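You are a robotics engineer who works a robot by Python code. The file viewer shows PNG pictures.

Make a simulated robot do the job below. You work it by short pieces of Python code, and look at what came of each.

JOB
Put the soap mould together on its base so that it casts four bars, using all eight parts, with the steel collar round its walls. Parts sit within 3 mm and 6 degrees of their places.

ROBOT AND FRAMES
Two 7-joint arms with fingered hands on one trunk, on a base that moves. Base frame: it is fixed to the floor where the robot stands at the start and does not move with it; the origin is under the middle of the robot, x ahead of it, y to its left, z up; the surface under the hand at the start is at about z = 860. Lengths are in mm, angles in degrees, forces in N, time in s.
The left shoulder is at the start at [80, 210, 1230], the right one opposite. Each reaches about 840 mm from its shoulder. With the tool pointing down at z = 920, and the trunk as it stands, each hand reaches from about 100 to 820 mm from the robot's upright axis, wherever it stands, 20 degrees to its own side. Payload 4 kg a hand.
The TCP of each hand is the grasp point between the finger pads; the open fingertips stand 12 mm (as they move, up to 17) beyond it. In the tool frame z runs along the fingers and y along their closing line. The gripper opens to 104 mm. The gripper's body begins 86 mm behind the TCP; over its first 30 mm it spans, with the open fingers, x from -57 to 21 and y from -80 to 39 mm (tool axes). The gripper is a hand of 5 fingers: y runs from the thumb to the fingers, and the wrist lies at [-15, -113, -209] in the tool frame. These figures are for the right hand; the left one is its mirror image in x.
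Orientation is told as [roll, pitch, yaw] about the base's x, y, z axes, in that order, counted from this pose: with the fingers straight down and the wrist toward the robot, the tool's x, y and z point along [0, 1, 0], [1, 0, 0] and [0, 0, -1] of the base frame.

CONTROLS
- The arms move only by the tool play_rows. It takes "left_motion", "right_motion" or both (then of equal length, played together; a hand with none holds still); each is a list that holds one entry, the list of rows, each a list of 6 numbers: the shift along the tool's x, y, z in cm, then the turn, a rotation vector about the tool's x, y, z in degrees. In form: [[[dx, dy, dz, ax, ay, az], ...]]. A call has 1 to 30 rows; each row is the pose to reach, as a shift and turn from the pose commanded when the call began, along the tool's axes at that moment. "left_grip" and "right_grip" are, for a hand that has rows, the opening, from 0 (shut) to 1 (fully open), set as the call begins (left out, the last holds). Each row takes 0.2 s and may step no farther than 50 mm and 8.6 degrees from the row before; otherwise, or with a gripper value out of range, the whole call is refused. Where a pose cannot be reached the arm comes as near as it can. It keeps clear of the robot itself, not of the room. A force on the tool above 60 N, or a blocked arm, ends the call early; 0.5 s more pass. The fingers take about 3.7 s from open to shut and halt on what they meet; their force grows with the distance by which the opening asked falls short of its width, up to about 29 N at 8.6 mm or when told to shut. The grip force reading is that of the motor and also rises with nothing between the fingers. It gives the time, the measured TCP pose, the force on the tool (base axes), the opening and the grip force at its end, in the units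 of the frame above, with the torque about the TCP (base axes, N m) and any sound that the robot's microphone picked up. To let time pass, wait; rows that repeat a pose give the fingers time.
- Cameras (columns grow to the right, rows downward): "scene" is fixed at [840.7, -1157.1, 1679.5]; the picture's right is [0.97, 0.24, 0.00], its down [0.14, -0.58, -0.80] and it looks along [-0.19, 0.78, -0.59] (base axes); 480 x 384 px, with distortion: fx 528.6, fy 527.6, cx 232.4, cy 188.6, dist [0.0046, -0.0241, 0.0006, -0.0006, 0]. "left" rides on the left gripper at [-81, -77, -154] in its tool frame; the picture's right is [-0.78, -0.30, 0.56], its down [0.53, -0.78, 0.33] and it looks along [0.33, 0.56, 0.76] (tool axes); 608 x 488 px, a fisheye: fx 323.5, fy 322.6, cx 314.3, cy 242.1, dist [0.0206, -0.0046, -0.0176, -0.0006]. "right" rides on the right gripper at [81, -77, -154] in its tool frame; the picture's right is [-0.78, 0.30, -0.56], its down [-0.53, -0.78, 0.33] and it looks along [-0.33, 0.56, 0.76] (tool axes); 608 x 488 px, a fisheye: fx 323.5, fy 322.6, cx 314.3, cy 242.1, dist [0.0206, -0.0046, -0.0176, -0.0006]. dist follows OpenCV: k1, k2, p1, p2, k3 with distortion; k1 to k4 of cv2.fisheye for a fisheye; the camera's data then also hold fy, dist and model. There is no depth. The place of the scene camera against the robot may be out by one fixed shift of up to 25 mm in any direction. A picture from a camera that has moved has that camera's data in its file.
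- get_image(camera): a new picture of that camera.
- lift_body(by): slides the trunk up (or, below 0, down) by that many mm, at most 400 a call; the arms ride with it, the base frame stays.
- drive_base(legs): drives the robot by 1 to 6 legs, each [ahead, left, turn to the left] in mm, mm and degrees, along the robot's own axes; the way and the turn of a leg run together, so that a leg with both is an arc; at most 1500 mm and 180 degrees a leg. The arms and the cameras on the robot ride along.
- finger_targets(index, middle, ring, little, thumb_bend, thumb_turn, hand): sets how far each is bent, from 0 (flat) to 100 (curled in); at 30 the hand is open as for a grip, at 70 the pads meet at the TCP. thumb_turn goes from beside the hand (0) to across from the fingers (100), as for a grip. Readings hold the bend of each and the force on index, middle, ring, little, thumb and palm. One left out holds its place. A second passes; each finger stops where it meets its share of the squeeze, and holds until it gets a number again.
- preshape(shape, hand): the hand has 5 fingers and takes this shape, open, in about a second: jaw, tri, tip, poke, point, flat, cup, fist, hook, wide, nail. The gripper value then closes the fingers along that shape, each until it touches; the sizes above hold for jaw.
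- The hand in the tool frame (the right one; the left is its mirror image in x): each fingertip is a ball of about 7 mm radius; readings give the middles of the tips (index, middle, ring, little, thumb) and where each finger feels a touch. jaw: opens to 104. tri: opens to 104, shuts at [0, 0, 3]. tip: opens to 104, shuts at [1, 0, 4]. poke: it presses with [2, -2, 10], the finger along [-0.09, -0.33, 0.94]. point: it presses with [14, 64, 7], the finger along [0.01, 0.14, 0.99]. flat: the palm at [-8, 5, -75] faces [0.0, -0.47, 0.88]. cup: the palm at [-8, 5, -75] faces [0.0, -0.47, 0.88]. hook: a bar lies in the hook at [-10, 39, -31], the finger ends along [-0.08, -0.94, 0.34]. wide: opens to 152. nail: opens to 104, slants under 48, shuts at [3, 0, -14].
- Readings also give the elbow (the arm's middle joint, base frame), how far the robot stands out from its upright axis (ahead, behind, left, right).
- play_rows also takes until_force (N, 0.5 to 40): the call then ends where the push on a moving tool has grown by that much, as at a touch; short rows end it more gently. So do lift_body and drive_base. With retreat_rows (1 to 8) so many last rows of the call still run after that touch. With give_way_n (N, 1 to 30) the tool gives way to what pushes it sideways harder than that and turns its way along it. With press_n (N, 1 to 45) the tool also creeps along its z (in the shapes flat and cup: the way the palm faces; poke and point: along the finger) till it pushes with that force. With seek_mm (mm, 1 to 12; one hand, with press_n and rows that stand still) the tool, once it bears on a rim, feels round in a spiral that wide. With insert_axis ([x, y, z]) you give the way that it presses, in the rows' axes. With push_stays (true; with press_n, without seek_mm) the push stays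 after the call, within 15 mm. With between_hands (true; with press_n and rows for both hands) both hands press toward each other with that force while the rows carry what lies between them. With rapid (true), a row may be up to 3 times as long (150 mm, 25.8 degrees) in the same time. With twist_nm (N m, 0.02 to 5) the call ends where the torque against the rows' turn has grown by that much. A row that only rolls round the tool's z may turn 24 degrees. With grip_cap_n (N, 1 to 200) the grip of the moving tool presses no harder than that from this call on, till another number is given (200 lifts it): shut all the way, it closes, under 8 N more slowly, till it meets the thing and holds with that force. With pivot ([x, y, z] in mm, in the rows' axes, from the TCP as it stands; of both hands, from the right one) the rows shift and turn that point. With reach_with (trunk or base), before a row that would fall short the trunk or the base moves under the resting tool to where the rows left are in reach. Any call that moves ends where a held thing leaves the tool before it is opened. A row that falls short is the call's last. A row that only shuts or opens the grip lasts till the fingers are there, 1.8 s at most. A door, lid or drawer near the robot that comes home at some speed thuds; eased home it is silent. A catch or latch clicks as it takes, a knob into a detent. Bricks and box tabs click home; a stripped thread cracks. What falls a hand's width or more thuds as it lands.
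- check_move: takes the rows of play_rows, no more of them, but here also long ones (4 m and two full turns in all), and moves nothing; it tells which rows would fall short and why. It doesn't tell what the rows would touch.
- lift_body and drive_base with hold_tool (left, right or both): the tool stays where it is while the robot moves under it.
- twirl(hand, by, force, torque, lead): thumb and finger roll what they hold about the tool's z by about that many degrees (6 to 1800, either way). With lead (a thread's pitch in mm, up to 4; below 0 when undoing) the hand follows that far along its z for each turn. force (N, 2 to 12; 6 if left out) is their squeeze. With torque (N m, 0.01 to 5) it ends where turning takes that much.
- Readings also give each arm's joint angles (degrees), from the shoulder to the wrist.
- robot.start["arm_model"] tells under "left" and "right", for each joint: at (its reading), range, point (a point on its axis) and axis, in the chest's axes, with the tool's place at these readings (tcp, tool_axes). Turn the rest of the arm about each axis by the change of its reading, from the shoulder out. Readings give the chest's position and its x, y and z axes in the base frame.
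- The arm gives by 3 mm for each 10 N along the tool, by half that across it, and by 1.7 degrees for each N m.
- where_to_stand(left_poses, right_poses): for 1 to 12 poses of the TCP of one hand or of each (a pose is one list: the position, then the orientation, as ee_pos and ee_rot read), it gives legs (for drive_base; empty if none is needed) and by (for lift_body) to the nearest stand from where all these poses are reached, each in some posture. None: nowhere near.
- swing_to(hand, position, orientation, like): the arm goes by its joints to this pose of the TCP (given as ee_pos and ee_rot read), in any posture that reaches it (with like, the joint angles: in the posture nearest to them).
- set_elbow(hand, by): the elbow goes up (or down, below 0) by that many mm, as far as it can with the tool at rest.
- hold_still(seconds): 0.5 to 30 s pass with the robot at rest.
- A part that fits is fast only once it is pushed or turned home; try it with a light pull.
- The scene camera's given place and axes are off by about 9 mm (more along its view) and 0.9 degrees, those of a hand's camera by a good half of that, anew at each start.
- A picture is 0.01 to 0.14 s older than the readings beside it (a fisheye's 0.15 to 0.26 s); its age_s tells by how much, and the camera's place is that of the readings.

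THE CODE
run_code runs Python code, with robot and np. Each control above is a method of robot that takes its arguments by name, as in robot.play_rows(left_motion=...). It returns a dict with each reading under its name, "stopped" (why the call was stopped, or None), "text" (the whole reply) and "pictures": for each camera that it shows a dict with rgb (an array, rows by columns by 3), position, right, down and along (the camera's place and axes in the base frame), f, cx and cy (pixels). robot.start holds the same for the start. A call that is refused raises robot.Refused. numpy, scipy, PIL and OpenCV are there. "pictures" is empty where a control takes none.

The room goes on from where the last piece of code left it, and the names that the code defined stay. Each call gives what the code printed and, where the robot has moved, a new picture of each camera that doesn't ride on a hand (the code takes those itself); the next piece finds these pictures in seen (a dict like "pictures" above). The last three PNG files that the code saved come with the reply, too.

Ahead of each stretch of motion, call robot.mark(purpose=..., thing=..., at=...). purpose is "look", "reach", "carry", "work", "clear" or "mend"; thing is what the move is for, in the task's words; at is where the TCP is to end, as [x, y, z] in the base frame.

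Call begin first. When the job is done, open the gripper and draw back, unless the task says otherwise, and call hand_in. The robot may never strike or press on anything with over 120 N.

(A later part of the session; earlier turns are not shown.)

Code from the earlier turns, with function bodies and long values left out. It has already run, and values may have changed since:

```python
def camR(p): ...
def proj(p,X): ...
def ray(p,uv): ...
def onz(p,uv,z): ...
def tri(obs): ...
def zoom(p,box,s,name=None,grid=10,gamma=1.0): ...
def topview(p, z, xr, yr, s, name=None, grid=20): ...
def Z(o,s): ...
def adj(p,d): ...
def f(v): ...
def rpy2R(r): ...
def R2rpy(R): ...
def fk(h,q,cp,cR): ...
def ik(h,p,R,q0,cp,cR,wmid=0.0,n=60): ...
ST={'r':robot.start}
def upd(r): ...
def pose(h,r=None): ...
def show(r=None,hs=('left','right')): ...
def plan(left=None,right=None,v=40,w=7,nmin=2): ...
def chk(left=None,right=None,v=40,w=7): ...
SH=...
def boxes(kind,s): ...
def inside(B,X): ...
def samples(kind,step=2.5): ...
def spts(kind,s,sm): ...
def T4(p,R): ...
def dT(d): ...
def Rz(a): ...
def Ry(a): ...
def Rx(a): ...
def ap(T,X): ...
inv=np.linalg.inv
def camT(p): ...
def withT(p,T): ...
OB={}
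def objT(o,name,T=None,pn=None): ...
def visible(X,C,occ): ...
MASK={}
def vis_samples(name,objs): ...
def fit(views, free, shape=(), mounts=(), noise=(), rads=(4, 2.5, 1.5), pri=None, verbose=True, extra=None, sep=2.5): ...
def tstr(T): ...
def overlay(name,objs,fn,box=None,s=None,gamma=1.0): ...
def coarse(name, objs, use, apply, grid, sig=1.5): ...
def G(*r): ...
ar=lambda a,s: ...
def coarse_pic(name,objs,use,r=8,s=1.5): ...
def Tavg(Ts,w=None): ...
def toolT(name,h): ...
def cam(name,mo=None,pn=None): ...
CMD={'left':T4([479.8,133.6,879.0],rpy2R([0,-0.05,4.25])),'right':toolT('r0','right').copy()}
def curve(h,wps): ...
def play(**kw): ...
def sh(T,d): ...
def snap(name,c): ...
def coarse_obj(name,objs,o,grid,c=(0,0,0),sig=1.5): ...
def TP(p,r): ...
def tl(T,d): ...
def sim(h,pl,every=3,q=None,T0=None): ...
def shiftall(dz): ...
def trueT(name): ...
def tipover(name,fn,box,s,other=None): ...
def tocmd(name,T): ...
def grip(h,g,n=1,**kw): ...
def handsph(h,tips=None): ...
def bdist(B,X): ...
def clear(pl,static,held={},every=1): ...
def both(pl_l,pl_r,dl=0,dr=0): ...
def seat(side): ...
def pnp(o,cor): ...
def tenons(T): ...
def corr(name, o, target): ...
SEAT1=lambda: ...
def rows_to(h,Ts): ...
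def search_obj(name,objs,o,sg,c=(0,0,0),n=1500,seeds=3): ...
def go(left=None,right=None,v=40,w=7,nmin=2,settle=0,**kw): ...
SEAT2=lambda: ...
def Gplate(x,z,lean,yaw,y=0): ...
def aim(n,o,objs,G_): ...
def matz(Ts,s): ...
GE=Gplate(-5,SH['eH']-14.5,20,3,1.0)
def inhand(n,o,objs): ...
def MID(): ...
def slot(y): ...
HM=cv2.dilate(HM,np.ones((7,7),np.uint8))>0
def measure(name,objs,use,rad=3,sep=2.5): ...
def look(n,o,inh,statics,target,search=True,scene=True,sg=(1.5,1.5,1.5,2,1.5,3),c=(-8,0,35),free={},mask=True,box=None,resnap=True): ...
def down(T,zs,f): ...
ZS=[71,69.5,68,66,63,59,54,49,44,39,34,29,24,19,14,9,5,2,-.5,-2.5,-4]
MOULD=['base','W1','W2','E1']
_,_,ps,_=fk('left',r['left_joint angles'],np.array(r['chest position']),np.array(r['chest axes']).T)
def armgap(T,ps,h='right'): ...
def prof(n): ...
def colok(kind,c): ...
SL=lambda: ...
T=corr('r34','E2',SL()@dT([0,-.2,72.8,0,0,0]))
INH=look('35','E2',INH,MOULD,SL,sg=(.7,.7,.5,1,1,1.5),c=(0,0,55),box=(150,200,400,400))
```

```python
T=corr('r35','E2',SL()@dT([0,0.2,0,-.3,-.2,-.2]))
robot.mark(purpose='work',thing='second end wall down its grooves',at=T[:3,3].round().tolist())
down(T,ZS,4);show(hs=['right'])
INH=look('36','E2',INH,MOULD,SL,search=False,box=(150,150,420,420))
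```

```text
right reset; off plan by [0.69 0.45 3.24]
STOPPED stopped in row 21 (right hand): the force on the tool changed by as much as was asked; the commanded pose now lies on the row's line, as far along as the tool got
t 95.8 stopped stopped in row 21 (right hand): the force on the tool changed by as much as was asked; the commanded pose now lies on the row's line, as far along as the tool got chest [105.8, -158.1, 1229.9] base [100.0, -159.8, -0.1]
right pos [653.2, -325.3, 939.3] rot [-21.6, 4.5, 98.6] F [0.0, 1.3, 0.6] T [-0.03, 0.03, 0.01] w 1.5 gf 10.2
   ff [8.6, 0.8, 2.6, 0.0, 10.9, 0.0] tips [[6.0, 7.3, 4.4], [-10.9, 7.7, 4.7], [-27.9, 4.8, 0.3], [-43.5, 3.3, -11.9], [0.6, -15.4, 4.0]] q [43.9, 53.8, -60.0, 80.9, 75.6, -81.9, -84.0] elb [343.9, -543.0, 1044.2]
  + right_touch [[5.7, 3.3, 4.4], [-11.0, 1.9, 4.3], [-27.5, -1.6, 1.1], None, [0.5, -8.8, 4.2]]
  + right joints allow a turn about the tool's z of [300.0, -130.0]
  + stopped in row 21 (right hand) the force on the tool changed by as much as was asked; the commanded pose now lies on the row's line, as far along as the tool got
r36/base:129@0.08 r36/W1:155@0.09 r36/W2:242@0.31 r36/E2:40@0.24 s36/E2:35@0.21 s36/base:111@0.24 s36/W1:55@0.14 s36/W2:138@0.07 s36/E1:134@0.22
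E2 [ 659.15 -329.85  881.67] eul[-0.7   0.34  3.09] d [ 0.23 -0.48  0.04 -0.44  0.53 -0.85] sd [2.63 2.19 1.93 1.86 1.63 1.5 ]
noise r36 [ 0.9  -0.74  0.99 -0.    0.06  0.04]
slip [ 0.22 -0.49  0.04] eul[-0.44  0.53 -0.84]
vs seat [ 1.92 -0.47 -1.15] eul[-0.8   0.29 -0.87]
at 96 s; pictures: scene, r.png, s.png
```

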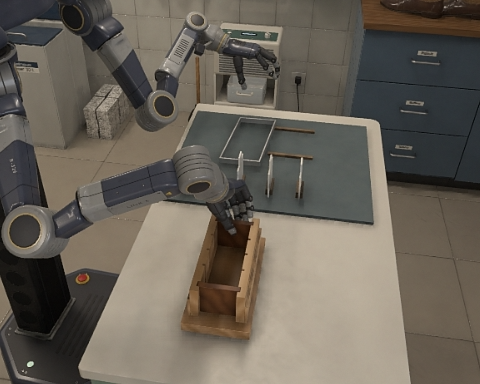

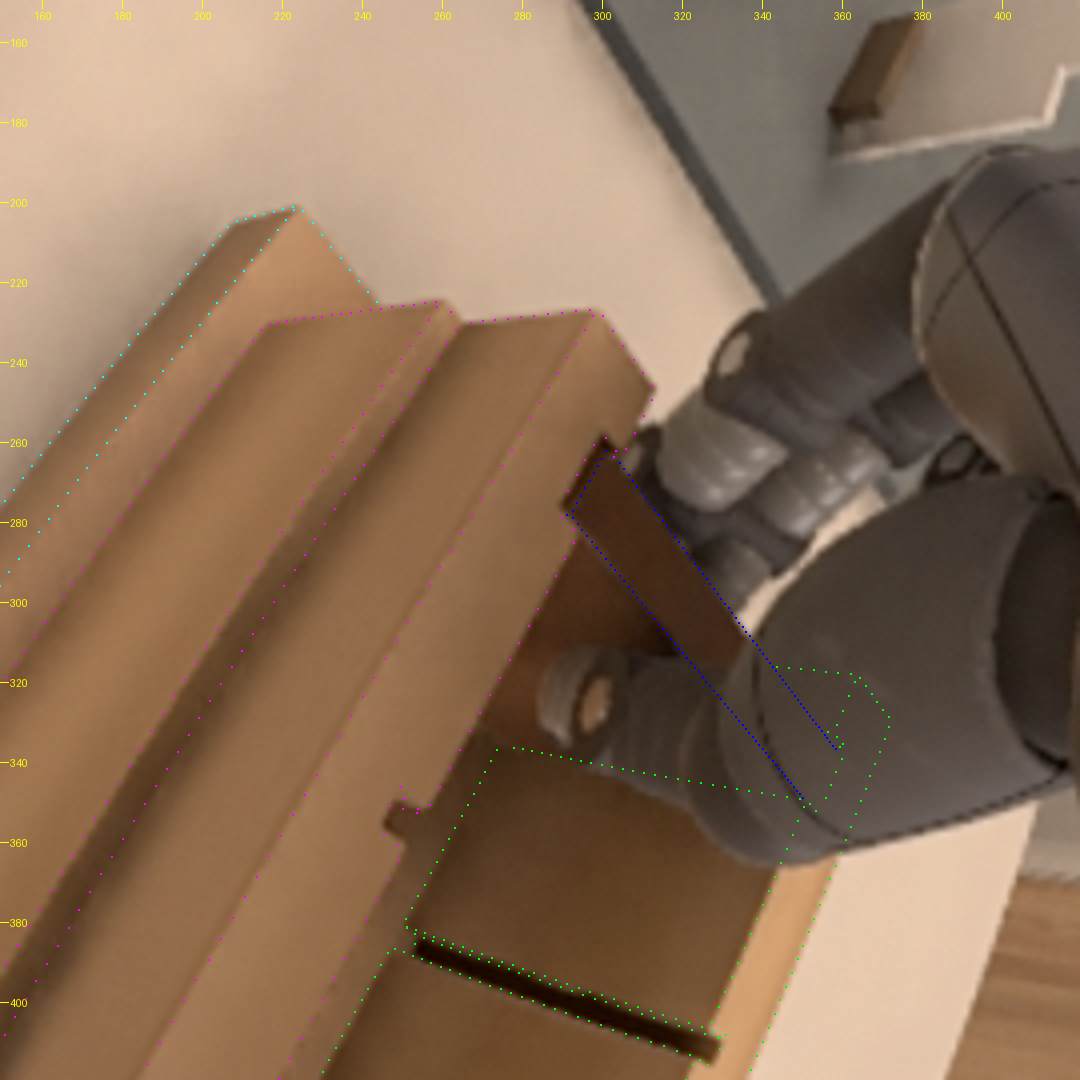

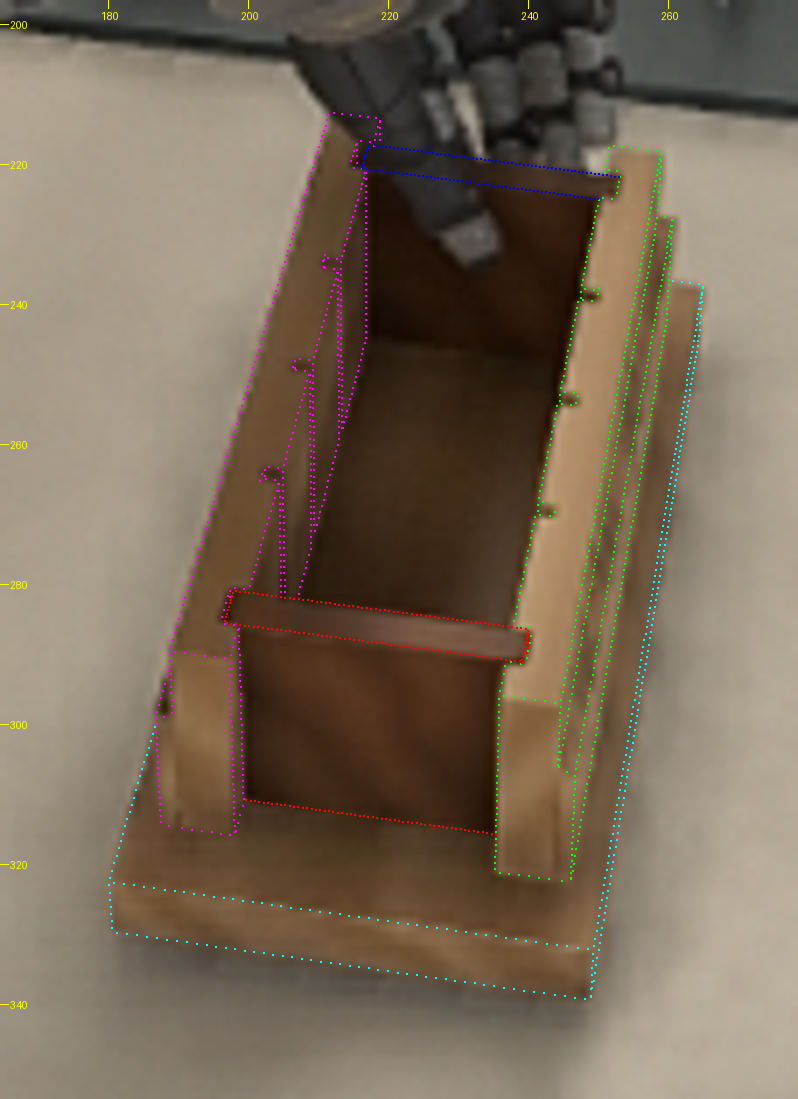

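```python
print(tstr(inv(GE)@inv(INH)))
OB['E2']['T']=SL();MOULD=['base','W1','W2','E1','E2'];REST=['col','d1','d2','d3']
GD=Gplate(-3,SH['dH']+SH['dth']-12,10,3,0.7)@T4([0,0,0],Rx(2.5))
TD=OB['d1']['T']@GD;print(TD[:3,3],R2rpy(TD[:3,:3]))
robot.mark(purpose='clear',thing='second end wall',at=sh(CMD['right'],[0,0,60])[:3,3].round().tolist())
grip('right',28/104)
def to_div(TD):
    return [sh(CMD['right'],[0,0,30]),(CMD['right'][:3,3]+[0,15,75],Tavg([CMD['right'],TD],[.92,.08])[:3,:3]),(TD[:3,3]+[5,-40,85],Tavg([CMD['right'],TD],[.08,.92])[:3,:3]),sh(TD,[0,0,34])]
wp=to_div(TD);pl=plan(right=wp,v=32,w=7.5);clear(pl,MOULD+REST,every=2);sim('right',pl,4);c=robot.check_move(**pl)['text'];print(c,armgap(TD,ps))
assert c.startswith('every row')
robot.mark(purpose='reach',thing='first divider',at=TD[:3,3].round().tolist())
go(right=wp,v=32,w=7.5,settle=1,right_grip=22/104);show(hs=['right'])
TD=aim('37','d1',REST,GD)
```

```text
[ 1.16  2.46 -1.24] eul[ 1.7  -2.05 -3.4 ]
[618.24 -90.77 950.5 ] [-10.06   0.93   6.39]
right off plan by [ 0.  -0.3 -0.1]
0: L[ 600.  250. 1000.] R[ 653. -325.  947.] hands 466 | left-col 86 | right-E2 3
2: L[ 600.  250. 1000.] R[ 653. -314.  998.] hands 446 | left-col 86 | right-E2 36
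4: L[ 600.  250. 1000.] R[ 648. -281. 1014.] hands 410 | left-col 86 | right-E2 55
6: L[ 600.  250. 1000.] R[ 643. -248. 1021.] hands 378 | left-col 86 | right-W2 73
8: L[ 600.  250. 1000.] R[ 637. -216. 1025.] hands 328 | left-col 86 | right-d1 97
10: L[ 600.  250. 1000.] R[ 632. -182. 1027.] hands 266 | left-col 86 | right-d1 78
12: L[ 600.  250. 1000.] R[ 626. -145. 1021.] hands 206 | left-col 86 | right-d1 54
14: L[ 600.  250. 1000.] R[ 620. -108. 1002.] hands 155 | left-col 86 | right-d1 31
16: L[ 600.  250. 1000.] R[618. -92. 986.] hands 136 | left-col 86 | right-d1 19
right 3 tcp [ 651. -297. 1009.] q [ 40.  60. -57.  88.  73. -82. -61.] e 0.0 elb [ 367. -543. 1070.] wr [ 586. -396. 1215.]
right 7 tcp [ 640. -232. 1023.] q [ 31.  60. -60.  98.  50. -81. -14.] e 0.0 elb [ 394. -512. 1072.] wr [ 540. -301. 1229.]
right 11 tcp [ 629. -164. 1025.] q [ 13.  63. -62.  95.  30. -93.  27.] e 0.0 elb [ 436. -440. 1085.] wr [ 513. -189. 1232.]
right 15 tcp [619. -97. 991.] q [  -5.   63.  -62.   82.   20. -101.   53.] e 0.0 elb [ 448. -360. 1087.] wr [ 507.  -89. 1202.]
right 17 tcp [618. -91. 984.] q [  -6.   63.  -63.   80.   19. -100.   55.] e 0.0 elb [ 447. -355. 1086.] wr [ 506.  -81. 1195.]
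every row is in reach
right fingertips at the last pose, as now bent (base frame): [[638.0, -84.0, 979.0], [641.0, -100.0, 982.0], [642.0, -116.0, 989.0], [645.0, -128.0, 1003.0], [596.0, -94.0, 981.0]] 151.17734579035843
right off plan by [-0.24 -0.33  1.1 ]
t 102.0 stopped None chest [107.4, -156.2, 1229.2] base [100.0, -159.8, -0.1]
right pos [618.0, -91.1, 985.6] rot [-10.1, 0.7, 6.3] F [0.0, 0.0, 0.1] T [0.0, 0.01, -0.02] w 20.1 gf 0.0
   ff [0.0, 0.0, 0.1, 0.1, 0.0, 0.0] tips [[5.6, 17.6, 3.6], [-11.6, 17.6, 4.0], [-28.0, 18.9, 0.0], [-42.0, 21.6, -11.6], [-0.3, -18.5, 2.9]] q [-6.8, 61.7, -60.8, 81.2, 17.4, -101.0, 53.7] elb [442.8, -352.2, 1078.6]
  + right joints allow a turn about the tool's z of [90.0, -140.0]
(array([0., 1., 1., 0., 0., 0.]), np.float64(12.821446975614844), np.float64(8.46760051433262))
r37/col:338@0.11 r37/d1:261@0.11 r37/d2:154@0.18 r37/d3:161@0.16
d1 [620.68 -94.09 870.66] eul[  1.99   0.02 -86.05] d [ 0.52  0.05 -0.12 -0.06 -0.    0.08] sd [0.25 0.28 0.45 0.18 0.05 0.2 ]
noise r37 [ 0.64  0.56  0.78 -0.01 -0.12 -0.05]
target [617.71 -92.01 951.2 ] [-9.91  1.09  6.43]
at 102 s; pictures: scene, r.png
```

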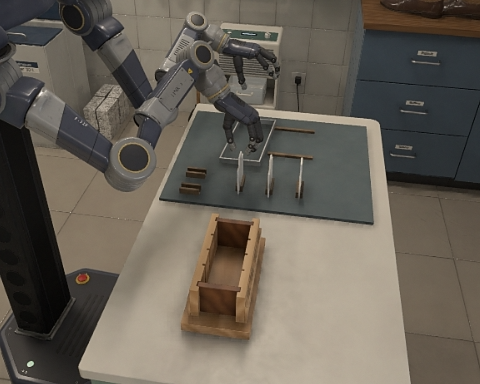

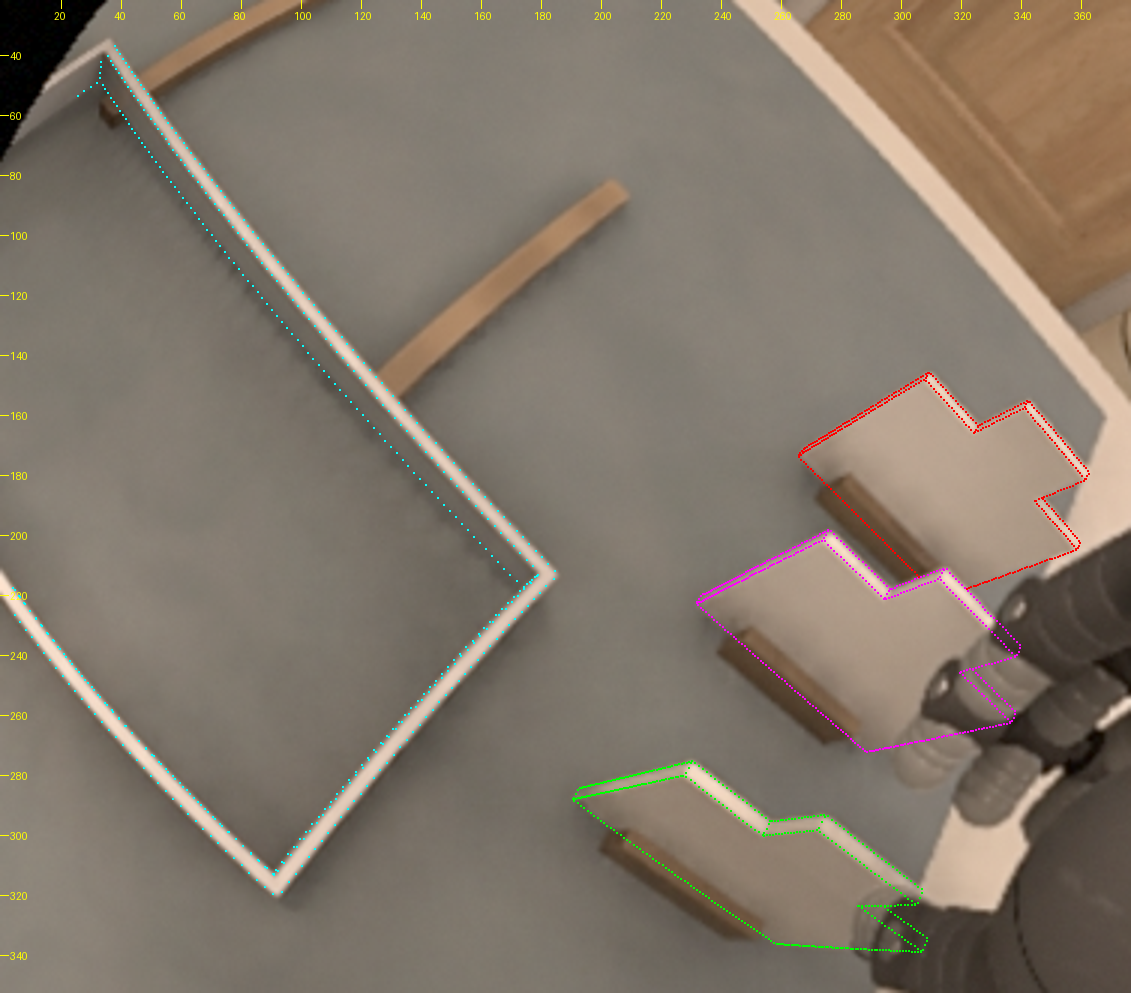

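```python
go(right=[sh(TD,[0,0,17]),TD],v=20);show(hs=['right'])
assert max(ST['r']['right_finger forces'])<2
grip('right',0,grip_cap_n=9);show(hs=['right'])
MASK['r38']=HM
INH=inhand('38','d1',REST);print(tstr(inv(GD)@inv(INH)))
SL=lambda:slot(-SH['gs'])
def to_slot(TS):
    R=lambda f:Tavg([CMD['right'],TS],[1-f,f])[:3,:3]
    return [sh(CMD['right'],[-1,0,35]),(CMD['right'][:3,3]+[-3,-30,110],R(.06)),(TS[:3,3]+[-5,60,135],R(.85)),sh(TS,[0,0,82])]
TS=SL()@inv(INH);print(TS[:3,3],R2rpy(TS[:3,:3]));wp=to_slot(TS)
pl=plan(right=wp,v=30);clear(pl,MOULD+REST[2:],{'right':'held'},2);sim('right',pl,4);c=robot.check_move(**pl)['text'];print(c)
```

```text
right off plan by [-0.51  0.21 -0.6 ]
t 102.9 stopped None chest [107.4, -156.2, 1229.3] base [100.0, -159.8, -0.1]
right pos [617.2, -91.8, 950.6] rot [-9.7, 0.9, 6.4] F [0.3, 0.0, 0.5] T [-0.01, 0.03, 0.01] w 20.1 gf 0.0
   ff [0.0, 0.1, 0.0, 0.0, 0.0, 0.1] tips [[5.6, 17.6, 3.6], [-11.6, 17.6, 4.0], [-28.0, 18.9, 0.0], [-42.0, 21.6, -11.6], [-0.3, -18.5, 2.9]] q [-5.7, 57.6, -62.5, 80.6, 14.9, -97.1, 54.6] elb [431.1, -359.7, 1061.0]
  + right joints allow a turn about the tool's z of [90.0, -140.0]
right off plan by [-0.28  0.26 -0.25]
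t 104.4 stopped None chest [107.5, -156.2, 1229.2] base [100.0, -159.8, -0.1]
right pos [617.3, -91.7, 950.8] rot [-9.6, 0.8, 6.3] F [1.4, 0.9, 1.2] T [0.0, -0.05, -0.04] w 0.0 gf 8.5
   ff [8.4, 1.2, 0.1, 0.0, 9.0, 0.1] tips [[5.6, 5.0, 4.8], [-11.0, 4.7, 3.4], [-27.9, 0.1, 0.0], [-41.2, 3.6, -11.8], [0.1, -10.0, 3.1]] q [-5.7, 57.6, -62.5, 80.7, 14.9, -97.1, 54.7] elb [431.1, -359.7, 1061.0]
  + left_mean force [0.04, -0.05, 0.08]
  + right_mean force [0.13, 0.17, 0.39]
  + right_touch [[6.0, -0.3, 5.4], [-10.5, -1.0, 4.5], None, None, [-0.4, -3.2, 2.1]]
  + right joints allow a turn about the tool's z of [90.0, -140.0]
r38/col:276@0.12 r38/d1:219@0.12 r38/d2:82@0.14 r38/d3:83@0.20
d1 [621.09 -94.28 870.53] eul[  3.25  -0.   -85.82] d [ 0.22  0.39 -0.14  1.27 -0.02  0.23] sd [0.41 0.38 0.6  0.27 0.34 0.27]
noise r38 [-0.26  0.82  0.05  0.02 -0.09 -0.03]
[-0.41  1.65 -0.63] eul[1.22 0.37 0.11]
[ 663.78 -462.54  963.25] [-9.61  4.06 96.16]
0: L[ 600.  250. 1000.] R[617. -92. 959.] hands 135 | left-held 289 | right-d2 43 | held-d2 72
2: L[ 600.  250. 1000.] R[ 616. -101. 1007.] hands 149 | left-held 274 | right-d2 70 | held-d2 72
4: L[ 600.  250. 1000.] R[ 618. -138. 1050.] hands 203 | left-held 293 | right-d2 103 | held-d2 75
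6: L[ 600.  250. 1000.] R[ 626. -190. 1067.] hands 279 | left-d2 298 | right-d2 134 | held-W2 95
8: L[ 600.  250. 1000.] R[ 633. -242. 1077.] hands 357 | left-d2 298 | right-W2 130 | held-W1 63
10: L[ 600.  250. 1000.] R[ 641. -293. 1083.] hands 428 | left-d2 298 | right-W2 120 | held-E2 50
12: L[ 600.  250. 1000.] R[ 649. -346. 1084.] hands 478 | left-d2 298 | right-E2 117 | held-W2 50
14: L[ 600.  250. 1000.] R[ 657. -402. 1076.] hands 532 | left-d2 298 | right-W2 112 | held-W2 43
16: L[ 600.  250. 1000.] R[ 662. -445. 1058.] hands 575 | left-d2 298 | right-W2 95 | held-W2 25
18: L[ 600.  250. 1000.] R[ 664. -461. 1046.] hands 592 | left-d2 298 | right-W2 83 | held-W2 13
right 3 tcp [ 616. -113. 1033.] q [  -3.   65.  -57.   87.   22. -106.   48.] e 0.0 elb [ 454. -366. 1095.] wr [ 504. -110. 1244.]
right 7 tcp [ 630. -216. 1072.] q [ 20.  65. -51.  98.  42. -98.  12.] e 0.0 elb [ 431. -468. 1091.] wr [ 530. -260. 1285.]
right 11 tcp [ 645. -319. 1084.] q [ 35.  66. -44.  89.  67. -96. -32.] e 0.0 elb [ 398. -529. 1096.] wr [ 579. -400. 1298.]
right 15 tcp [ 660. -426. 1068.] q [  42.   73.  -45.   65.   84. -103.  -75.] e 0.0 elb [ 384. -564. 1126.] wr [ 638. -525. 1284.]
right 19 tcp [ 664. -463. 1045.] q [  45.   75.  -51.   56.   89. -104.  -89.] e 0.0 elb [ 379. -576. 1141.] wr [ 654. -563. 1261.]
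every row is in reach
right fingertips at the last pose, as now bent (base frame): [[658.0, -459.0, 1038.0], [675.0, -457.0, 1043.0], [691.0, -459.0, 1049.0], [703.0, -455.0, 1063.0], [665.0, -473.0, 1043.0]]
at 104 s; pictures: scene, r.png
```

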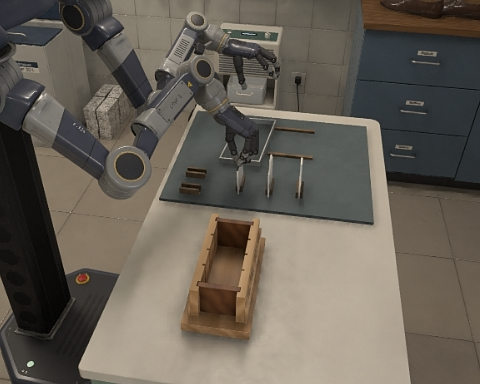

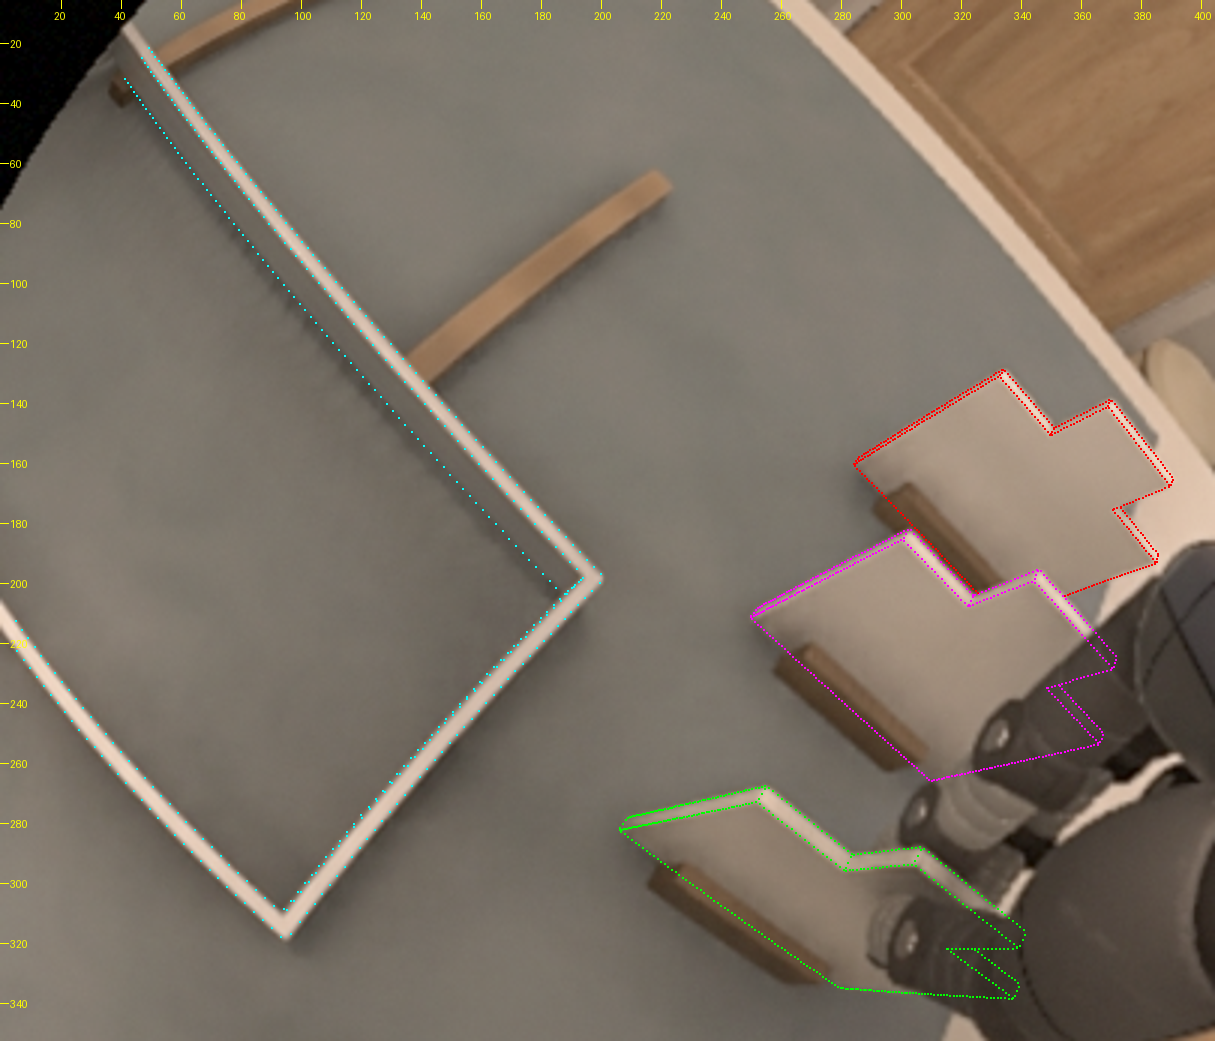

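```python
robot.mark(purpose='carry',thing='first divider to the right narrow grooves',at=TS[:3,3].round().tolist())
go(right=wp,v=30,settle=2);show(hs=['right'])
OB['D1']=dict(kind='div',T=SL())
INH=look('39','D1',INH,MOULD,SL,sg=(1,1,1,3,2,4),c=(0,0,78),box=(130,180,400,420))
```

```text
right off plan by [-0.48 -0.36 -0.85]
t 109.5 stopped None chest [106.6, -159.0, 1228.0] base [100.0, -159.8, -0.1]
right pos [663.3, -462.9, 1044.4] rot [-9.6, 4.1, 95.9] F [-0.1, 0.4, 0.4] T [-0.03, -0.02, 0.01] w 0.0 gf 9.0
   ff [6.8, 2.7, 0.0, 0.0, 9.4, 0.0] tips [[5.9, 3.5, 3.8], [-11.3, 6.2, 3.5], [-27.9, 0.1, 0.0], [-41.2, 3.6, -11.8], [0.5, -9.5, 3.0]] q [43.0, 72.9, -45.3, 57.6, 83.7, -106.3, -88.6] elb [380.6, -569.7, 1126.9]
  + left_mean force [0.35, -0.01, -0.05]
  + right_mean force [0.14, 0.11, -0.15]
  + right_touch [[5.5, 0.0, 3.9], [-10.8, 1.4, 3.3], None, None, [-0.8, -3.5, 2.8]]
  + right joints allow a turn about the tool's z of [160.0, -80.0]
r39/base:155@0.19 r39/W1:200@0.15 r39/W2:248@0.18 r39/E1:131@0.35 r39/E2:123@0.12 r39/D1:201@0.11 s39/D1:146@0.15 s39/base:112@0.24 s39/W1:49@0.21 s39/W2:66@0.17 s39/E1:137@0.28
D1 [ 668.83 -473.81  963.89] eul[-5.35 -0.31 10.2 ] d [-1.19 -0.9   1.82 -0.19  0.08  0.45] sd [0.29 0.24 0.49 0.16 0.28 0.27]
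noise r39 [-0.24 -2.11  1.12 -0.04 -0.06  0.01]
slip [ 1.24 -7.04  0.52] eul[-5.53 -0.22  6.42]
vs seat [ 1.48 -9.2  81.01] eul[-5.46 -0.34  6.23]
at 110 s; pictures: scene, r.png, s.png
```

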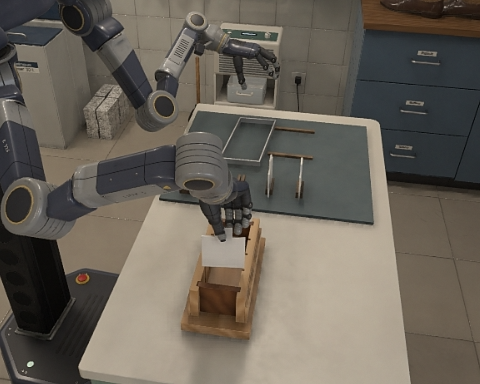

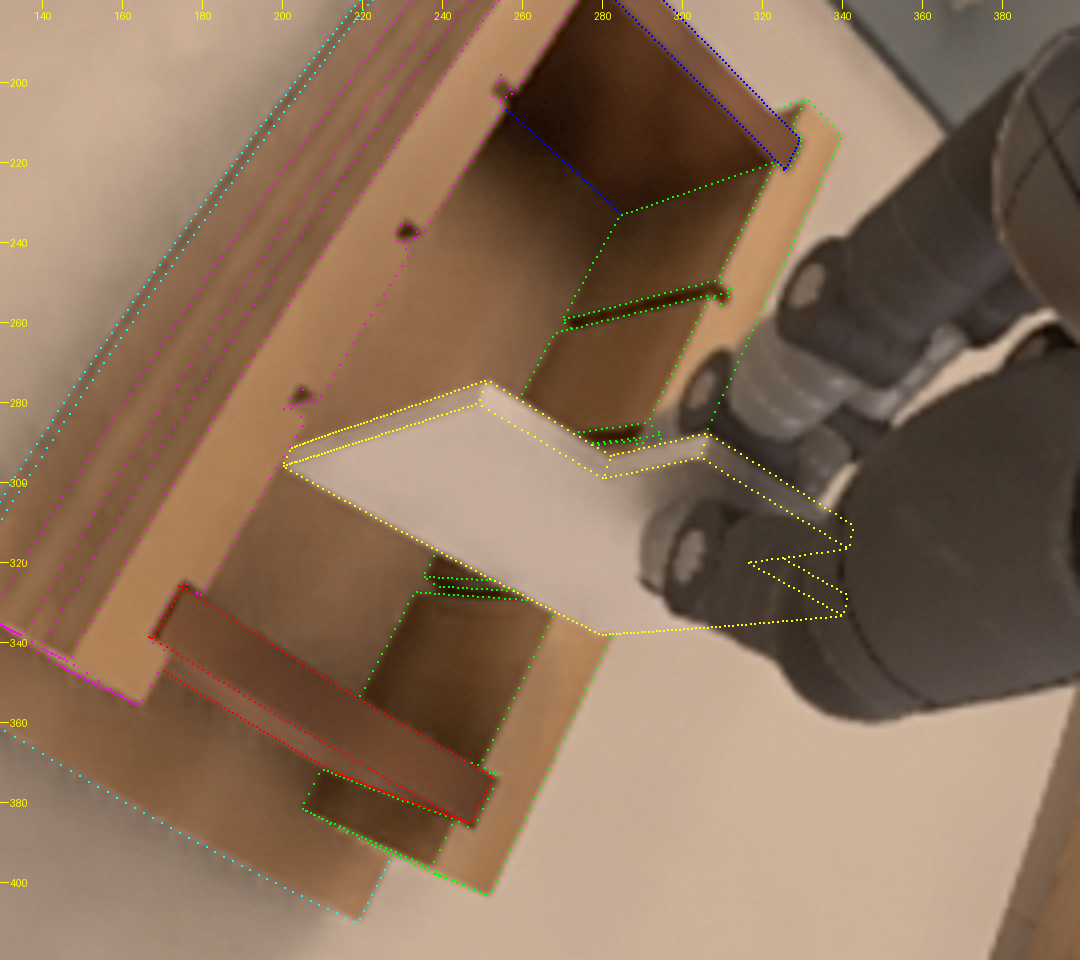

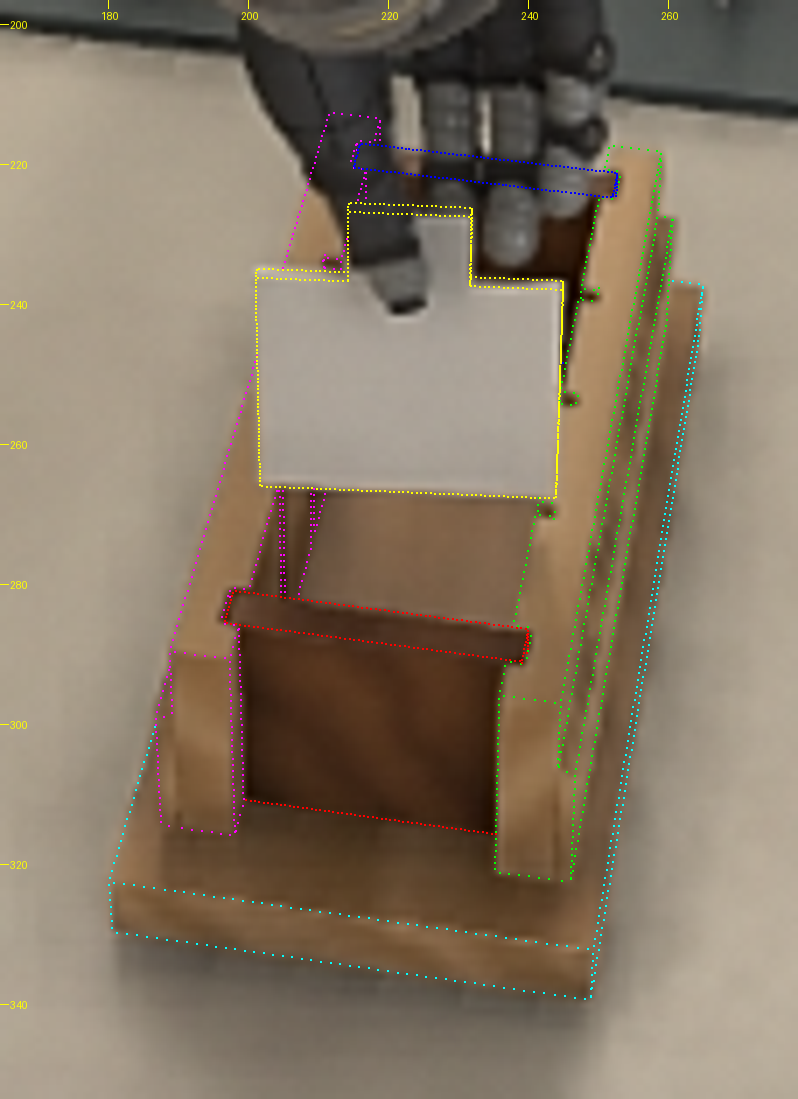

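```python
FM={'W1':[.3,.3,.1,.02,.1,.15],'W2':[.3,.3,.1,.02,.1,.15],'E1':[.6,.4,.1,.3,.05,.4],'E2':[.6,.4,.1,.3,.05,.4]}
fit({'r39':MOULD+['D1'],'s39':MOULD+['D1'],'r36':MOULD[:3]+['-E2']},{'D1':[3]*6,**FM},noise=['r39','r36'],rads=(2,1.5))
INH=inv(trueT('r39'))@OB['D1']['T']
T=corr('r39','D1',SL()@dT([0,-.8,73.3,0,0,0]))
go(right=[T],v=4,w=3,settle=2);show(hs=['right'])
INH=look('40','D1',INH,MOULD,SL,sg=(.5,.5,.5,1.5,1,2),c=(0,0,78),box=(150,220,370,380))
```

```text
r39/base:154@0.14 r39/W1:211@0.11 r39/W2:250@0.16 r39/E1:162@0.19 r39/E2:123@0.12 r39/D1:201@0.12 s39/base:112@0.24 s39/W1:47@0.17 s39/W2:66@0.23 s39/E1:138@0.24 s39/D1:147@0.15 r36/base:129@0.09 r36/W1:155@0.09 r36/W2:245@0.32
D1 [ 668.87 -474.1   964.25] eul[-5.38 -0.31 10.18] d [-0.01 -0.33  0.33 -0.03  0.   -0.02] sd [0.3  0.29 0.51 0.16 0.29 0.27]
W1 [ 699.28 -419.56  882.73] eul[   0.03    0.14 -176.04] d [-0.24  0.3   0.03 -0.   -0.01 -0.03] sd [0.14 0.16 0.09 0.02 0.08 0.08]
W2 [ 628.33 -423.91  883.03] eul[-0.05  0.25  4.04] d [ 0.09  0.28 -0.01 -0.   -0.    0.03] sd [0.11 0.17 0.09 0.02 0.08 0.05]
E1 [ 670.17 -513.91  882.91] eul[-0.09  0.04  3.64] d [ 0.07 -0.29 -0.02 -0.2   0.   -0.33] sd [0.59 0.22 0.1  0.18 0.05 0.25]
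E2 [ 657.21 -329.7   882.8 ] eul[0.2  0.05 3.68] d [-0.   -0.18 -0.01  0.1   0.   -0.28] sd [0.6  0.3  0.1  0.24 0.05 0.29]
noise r39 [-0.34 -2.31  0.93  0.01 -0.04  0.02]
noise r36 [ 0.97 -1.02  0.64 -0.    0.02  0.04]
right off plan by [-2.38 -0.43 -0.64]
t 111.0 stopped None chest [106.5, -159.0, 1228.0] base [100.0, -159.8, -0.1]
right pos [661.4, -461.6, 1037.0] rot [-8.8, -1.4, 89.6] F [-0.1, 0.0, -0.8] T [0.01, -0.02, 0.02] w 0.0 gf 8.8
   ff [6.9, 2.7, 0.1, 0.0, 9.4, 0.1] tips [[5.9, 3.5, 3.8], [-11.3, 6.2, 3.5], [-27.9, 0.1, 0.0], [-41.2, 3.6, -11.8], [0.5, -9.5, 3.0]] q [44.4, 69.8, -43.0, 58.3, 84.6, -104.0, -83.8] elb [372.2, -569.6, 1111.9]
  + left_mean force [0.07, -0.41, -0.47]
  + right_mean force [-0.2, 0.16, -0.13]
  + right_touch [[5.0, 0.6, 3.5], [-11.1, 1.1, 3.1], None, None, [1.2, -3.7, 3.0]]
  + right joints allow a turn about the tool's z of [150.0, -90.0]
r40/base:243@0.13 r40/W1:221@0.12 r40/W2:283@0.17 r40/E1:162@0.19 r40/E2:110@0.13 r40/D1:226@0.14 s40/D1:132@0.20 s40/base:112@0.24 s40/W1:44@0.19 s40/W2:63@0.23 s40/E1:136@0.26 s40/E2:4@0.17
D1 [ 665.41 -464.12  955.75] eul[0.   0.54 3.3 ] d [-1.42 -1.28  0.69 -0.65  0.65  0.  ] sd [0.31 0.21 0.5  0.13 0.25 0.21]
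noise r40 [-0.45 -1.31  0.38  0.05  0.04 -0.02]
slip [-0.32  0.38 -0.96] eul[-0.01  0.36 -0.49]
vs seat [-1.43  0.69 72.84] eul[-0.1   0.49 -0.22]
at 111 s; pictures: scene, r.png, s.png
```

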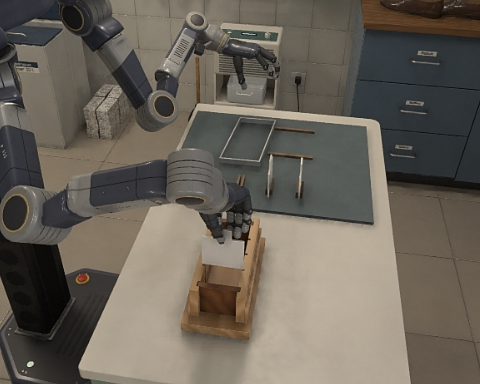

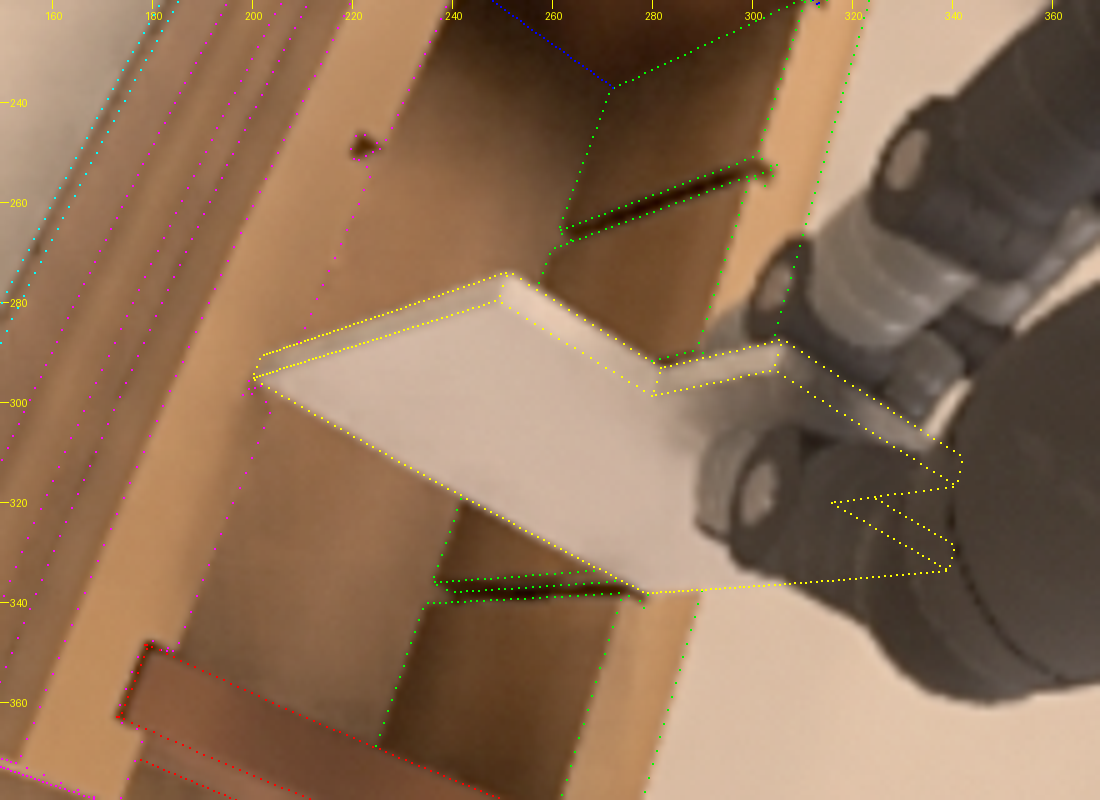

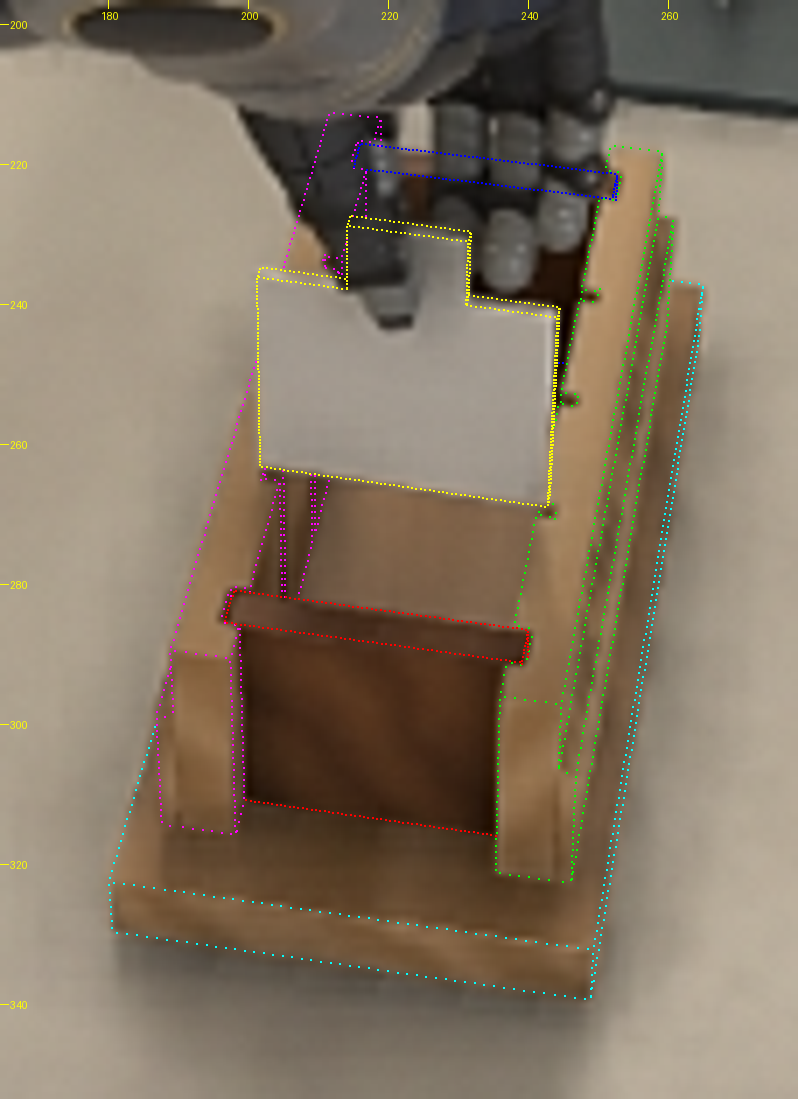

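```python
T=corr('r40','D1',SL()@dT([-.1,0.05,0,0,.2,0]))
robot.mark(purpose='work',thing='first divider down its grooves',at=T[:3,3].round().tolist())
down(T,[72]+ZS,3.5);show(hs=['right'])
INH=look('41','D1',INH,MOULD,SL,sg=(.5,.5,.5,1.5,1,2),c=(0,0,78),box=(150,150,420,420))
```

```text
right reset; off plan by [-0.17  0.17  2.79]
STOPPED stopped in row 22 (right hand): the force on the tool changed by as much as was asked; the commanded pose now lies on the row's line, as far along as the tool got
t 115.9 stopped stopped in row 22 (right hand): the force on the tool changed by as much as was asked; the commanded pose now lies on the row's line, as far along as the tool got chest [106.5, -159.0, 1228.4] base [100.0, -159.8, -0.1]
right pos [664.2, -461.6, 963.5] rot [-9.2, -1.5, 89.7] F [0.0, 0.8, 0.0] T [-0.01, 0.0, 0.03] w 0.0 gf 8.7
   ff [5.8, 3.5, 0.0, 0.1, 9.0, 0.0] tips [[5.9, 3.5, 3.8], [-11.2, 4.9, 2.8], [-27.9, 0.1, 0.0], [-41.2, 3.6, -11.8], [-0.2, -10.4, 2.9]] q [44.8, 62.0, -44.9, 57.0, 80.0, -98.6, -90.8] elb [357.6, -558.5, 1079.0]
  + right_touch [[5.8, -0.7, 3.9], [-11.3, -0.3, 3.1], None, None, [0.6, -3.9, 2.8]]
  + right joints allow a turn about the tool's z of [290.0, -90.0]
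  + stopped in row 22 (right hand) the force on the tool changed by as much as was asked; the commanded pose now lies on the row's line, as far along as the tool got
r41/base:230@0.17 r41/W1:122@0.16 r41/W2:335@0.24 r41/E1:142@0.30 r41/E2:123@0.24 r41/D1:75@0.14 s41/D1:18@0.15 s41/base:109@0.30 s41/W1:49@0.18 s41/W2:63@0.24 s41/E1:141@0.28 s41/E2:2@0.47
D1 [ 662.46 -466.5   882.31] eul[-1.43  3.52  4.35] d [-0.45  0.12  1.11  0.51 -0.26 -0.53] sd [1.94 1.35 0.94 0.84 1.34 0.95]
noise r41 [-0.25 -0.37  0.36  0.03  0.03  0.03]
slip [-5.08 -2.51  0.21] eul[-1.54  3.35  0.96]
vs seat [-4.47 -1.64 -0.6 ] eul[-1.53  3.48  0.83]
at 116 s; pictures: scene, r.png, s.png
```

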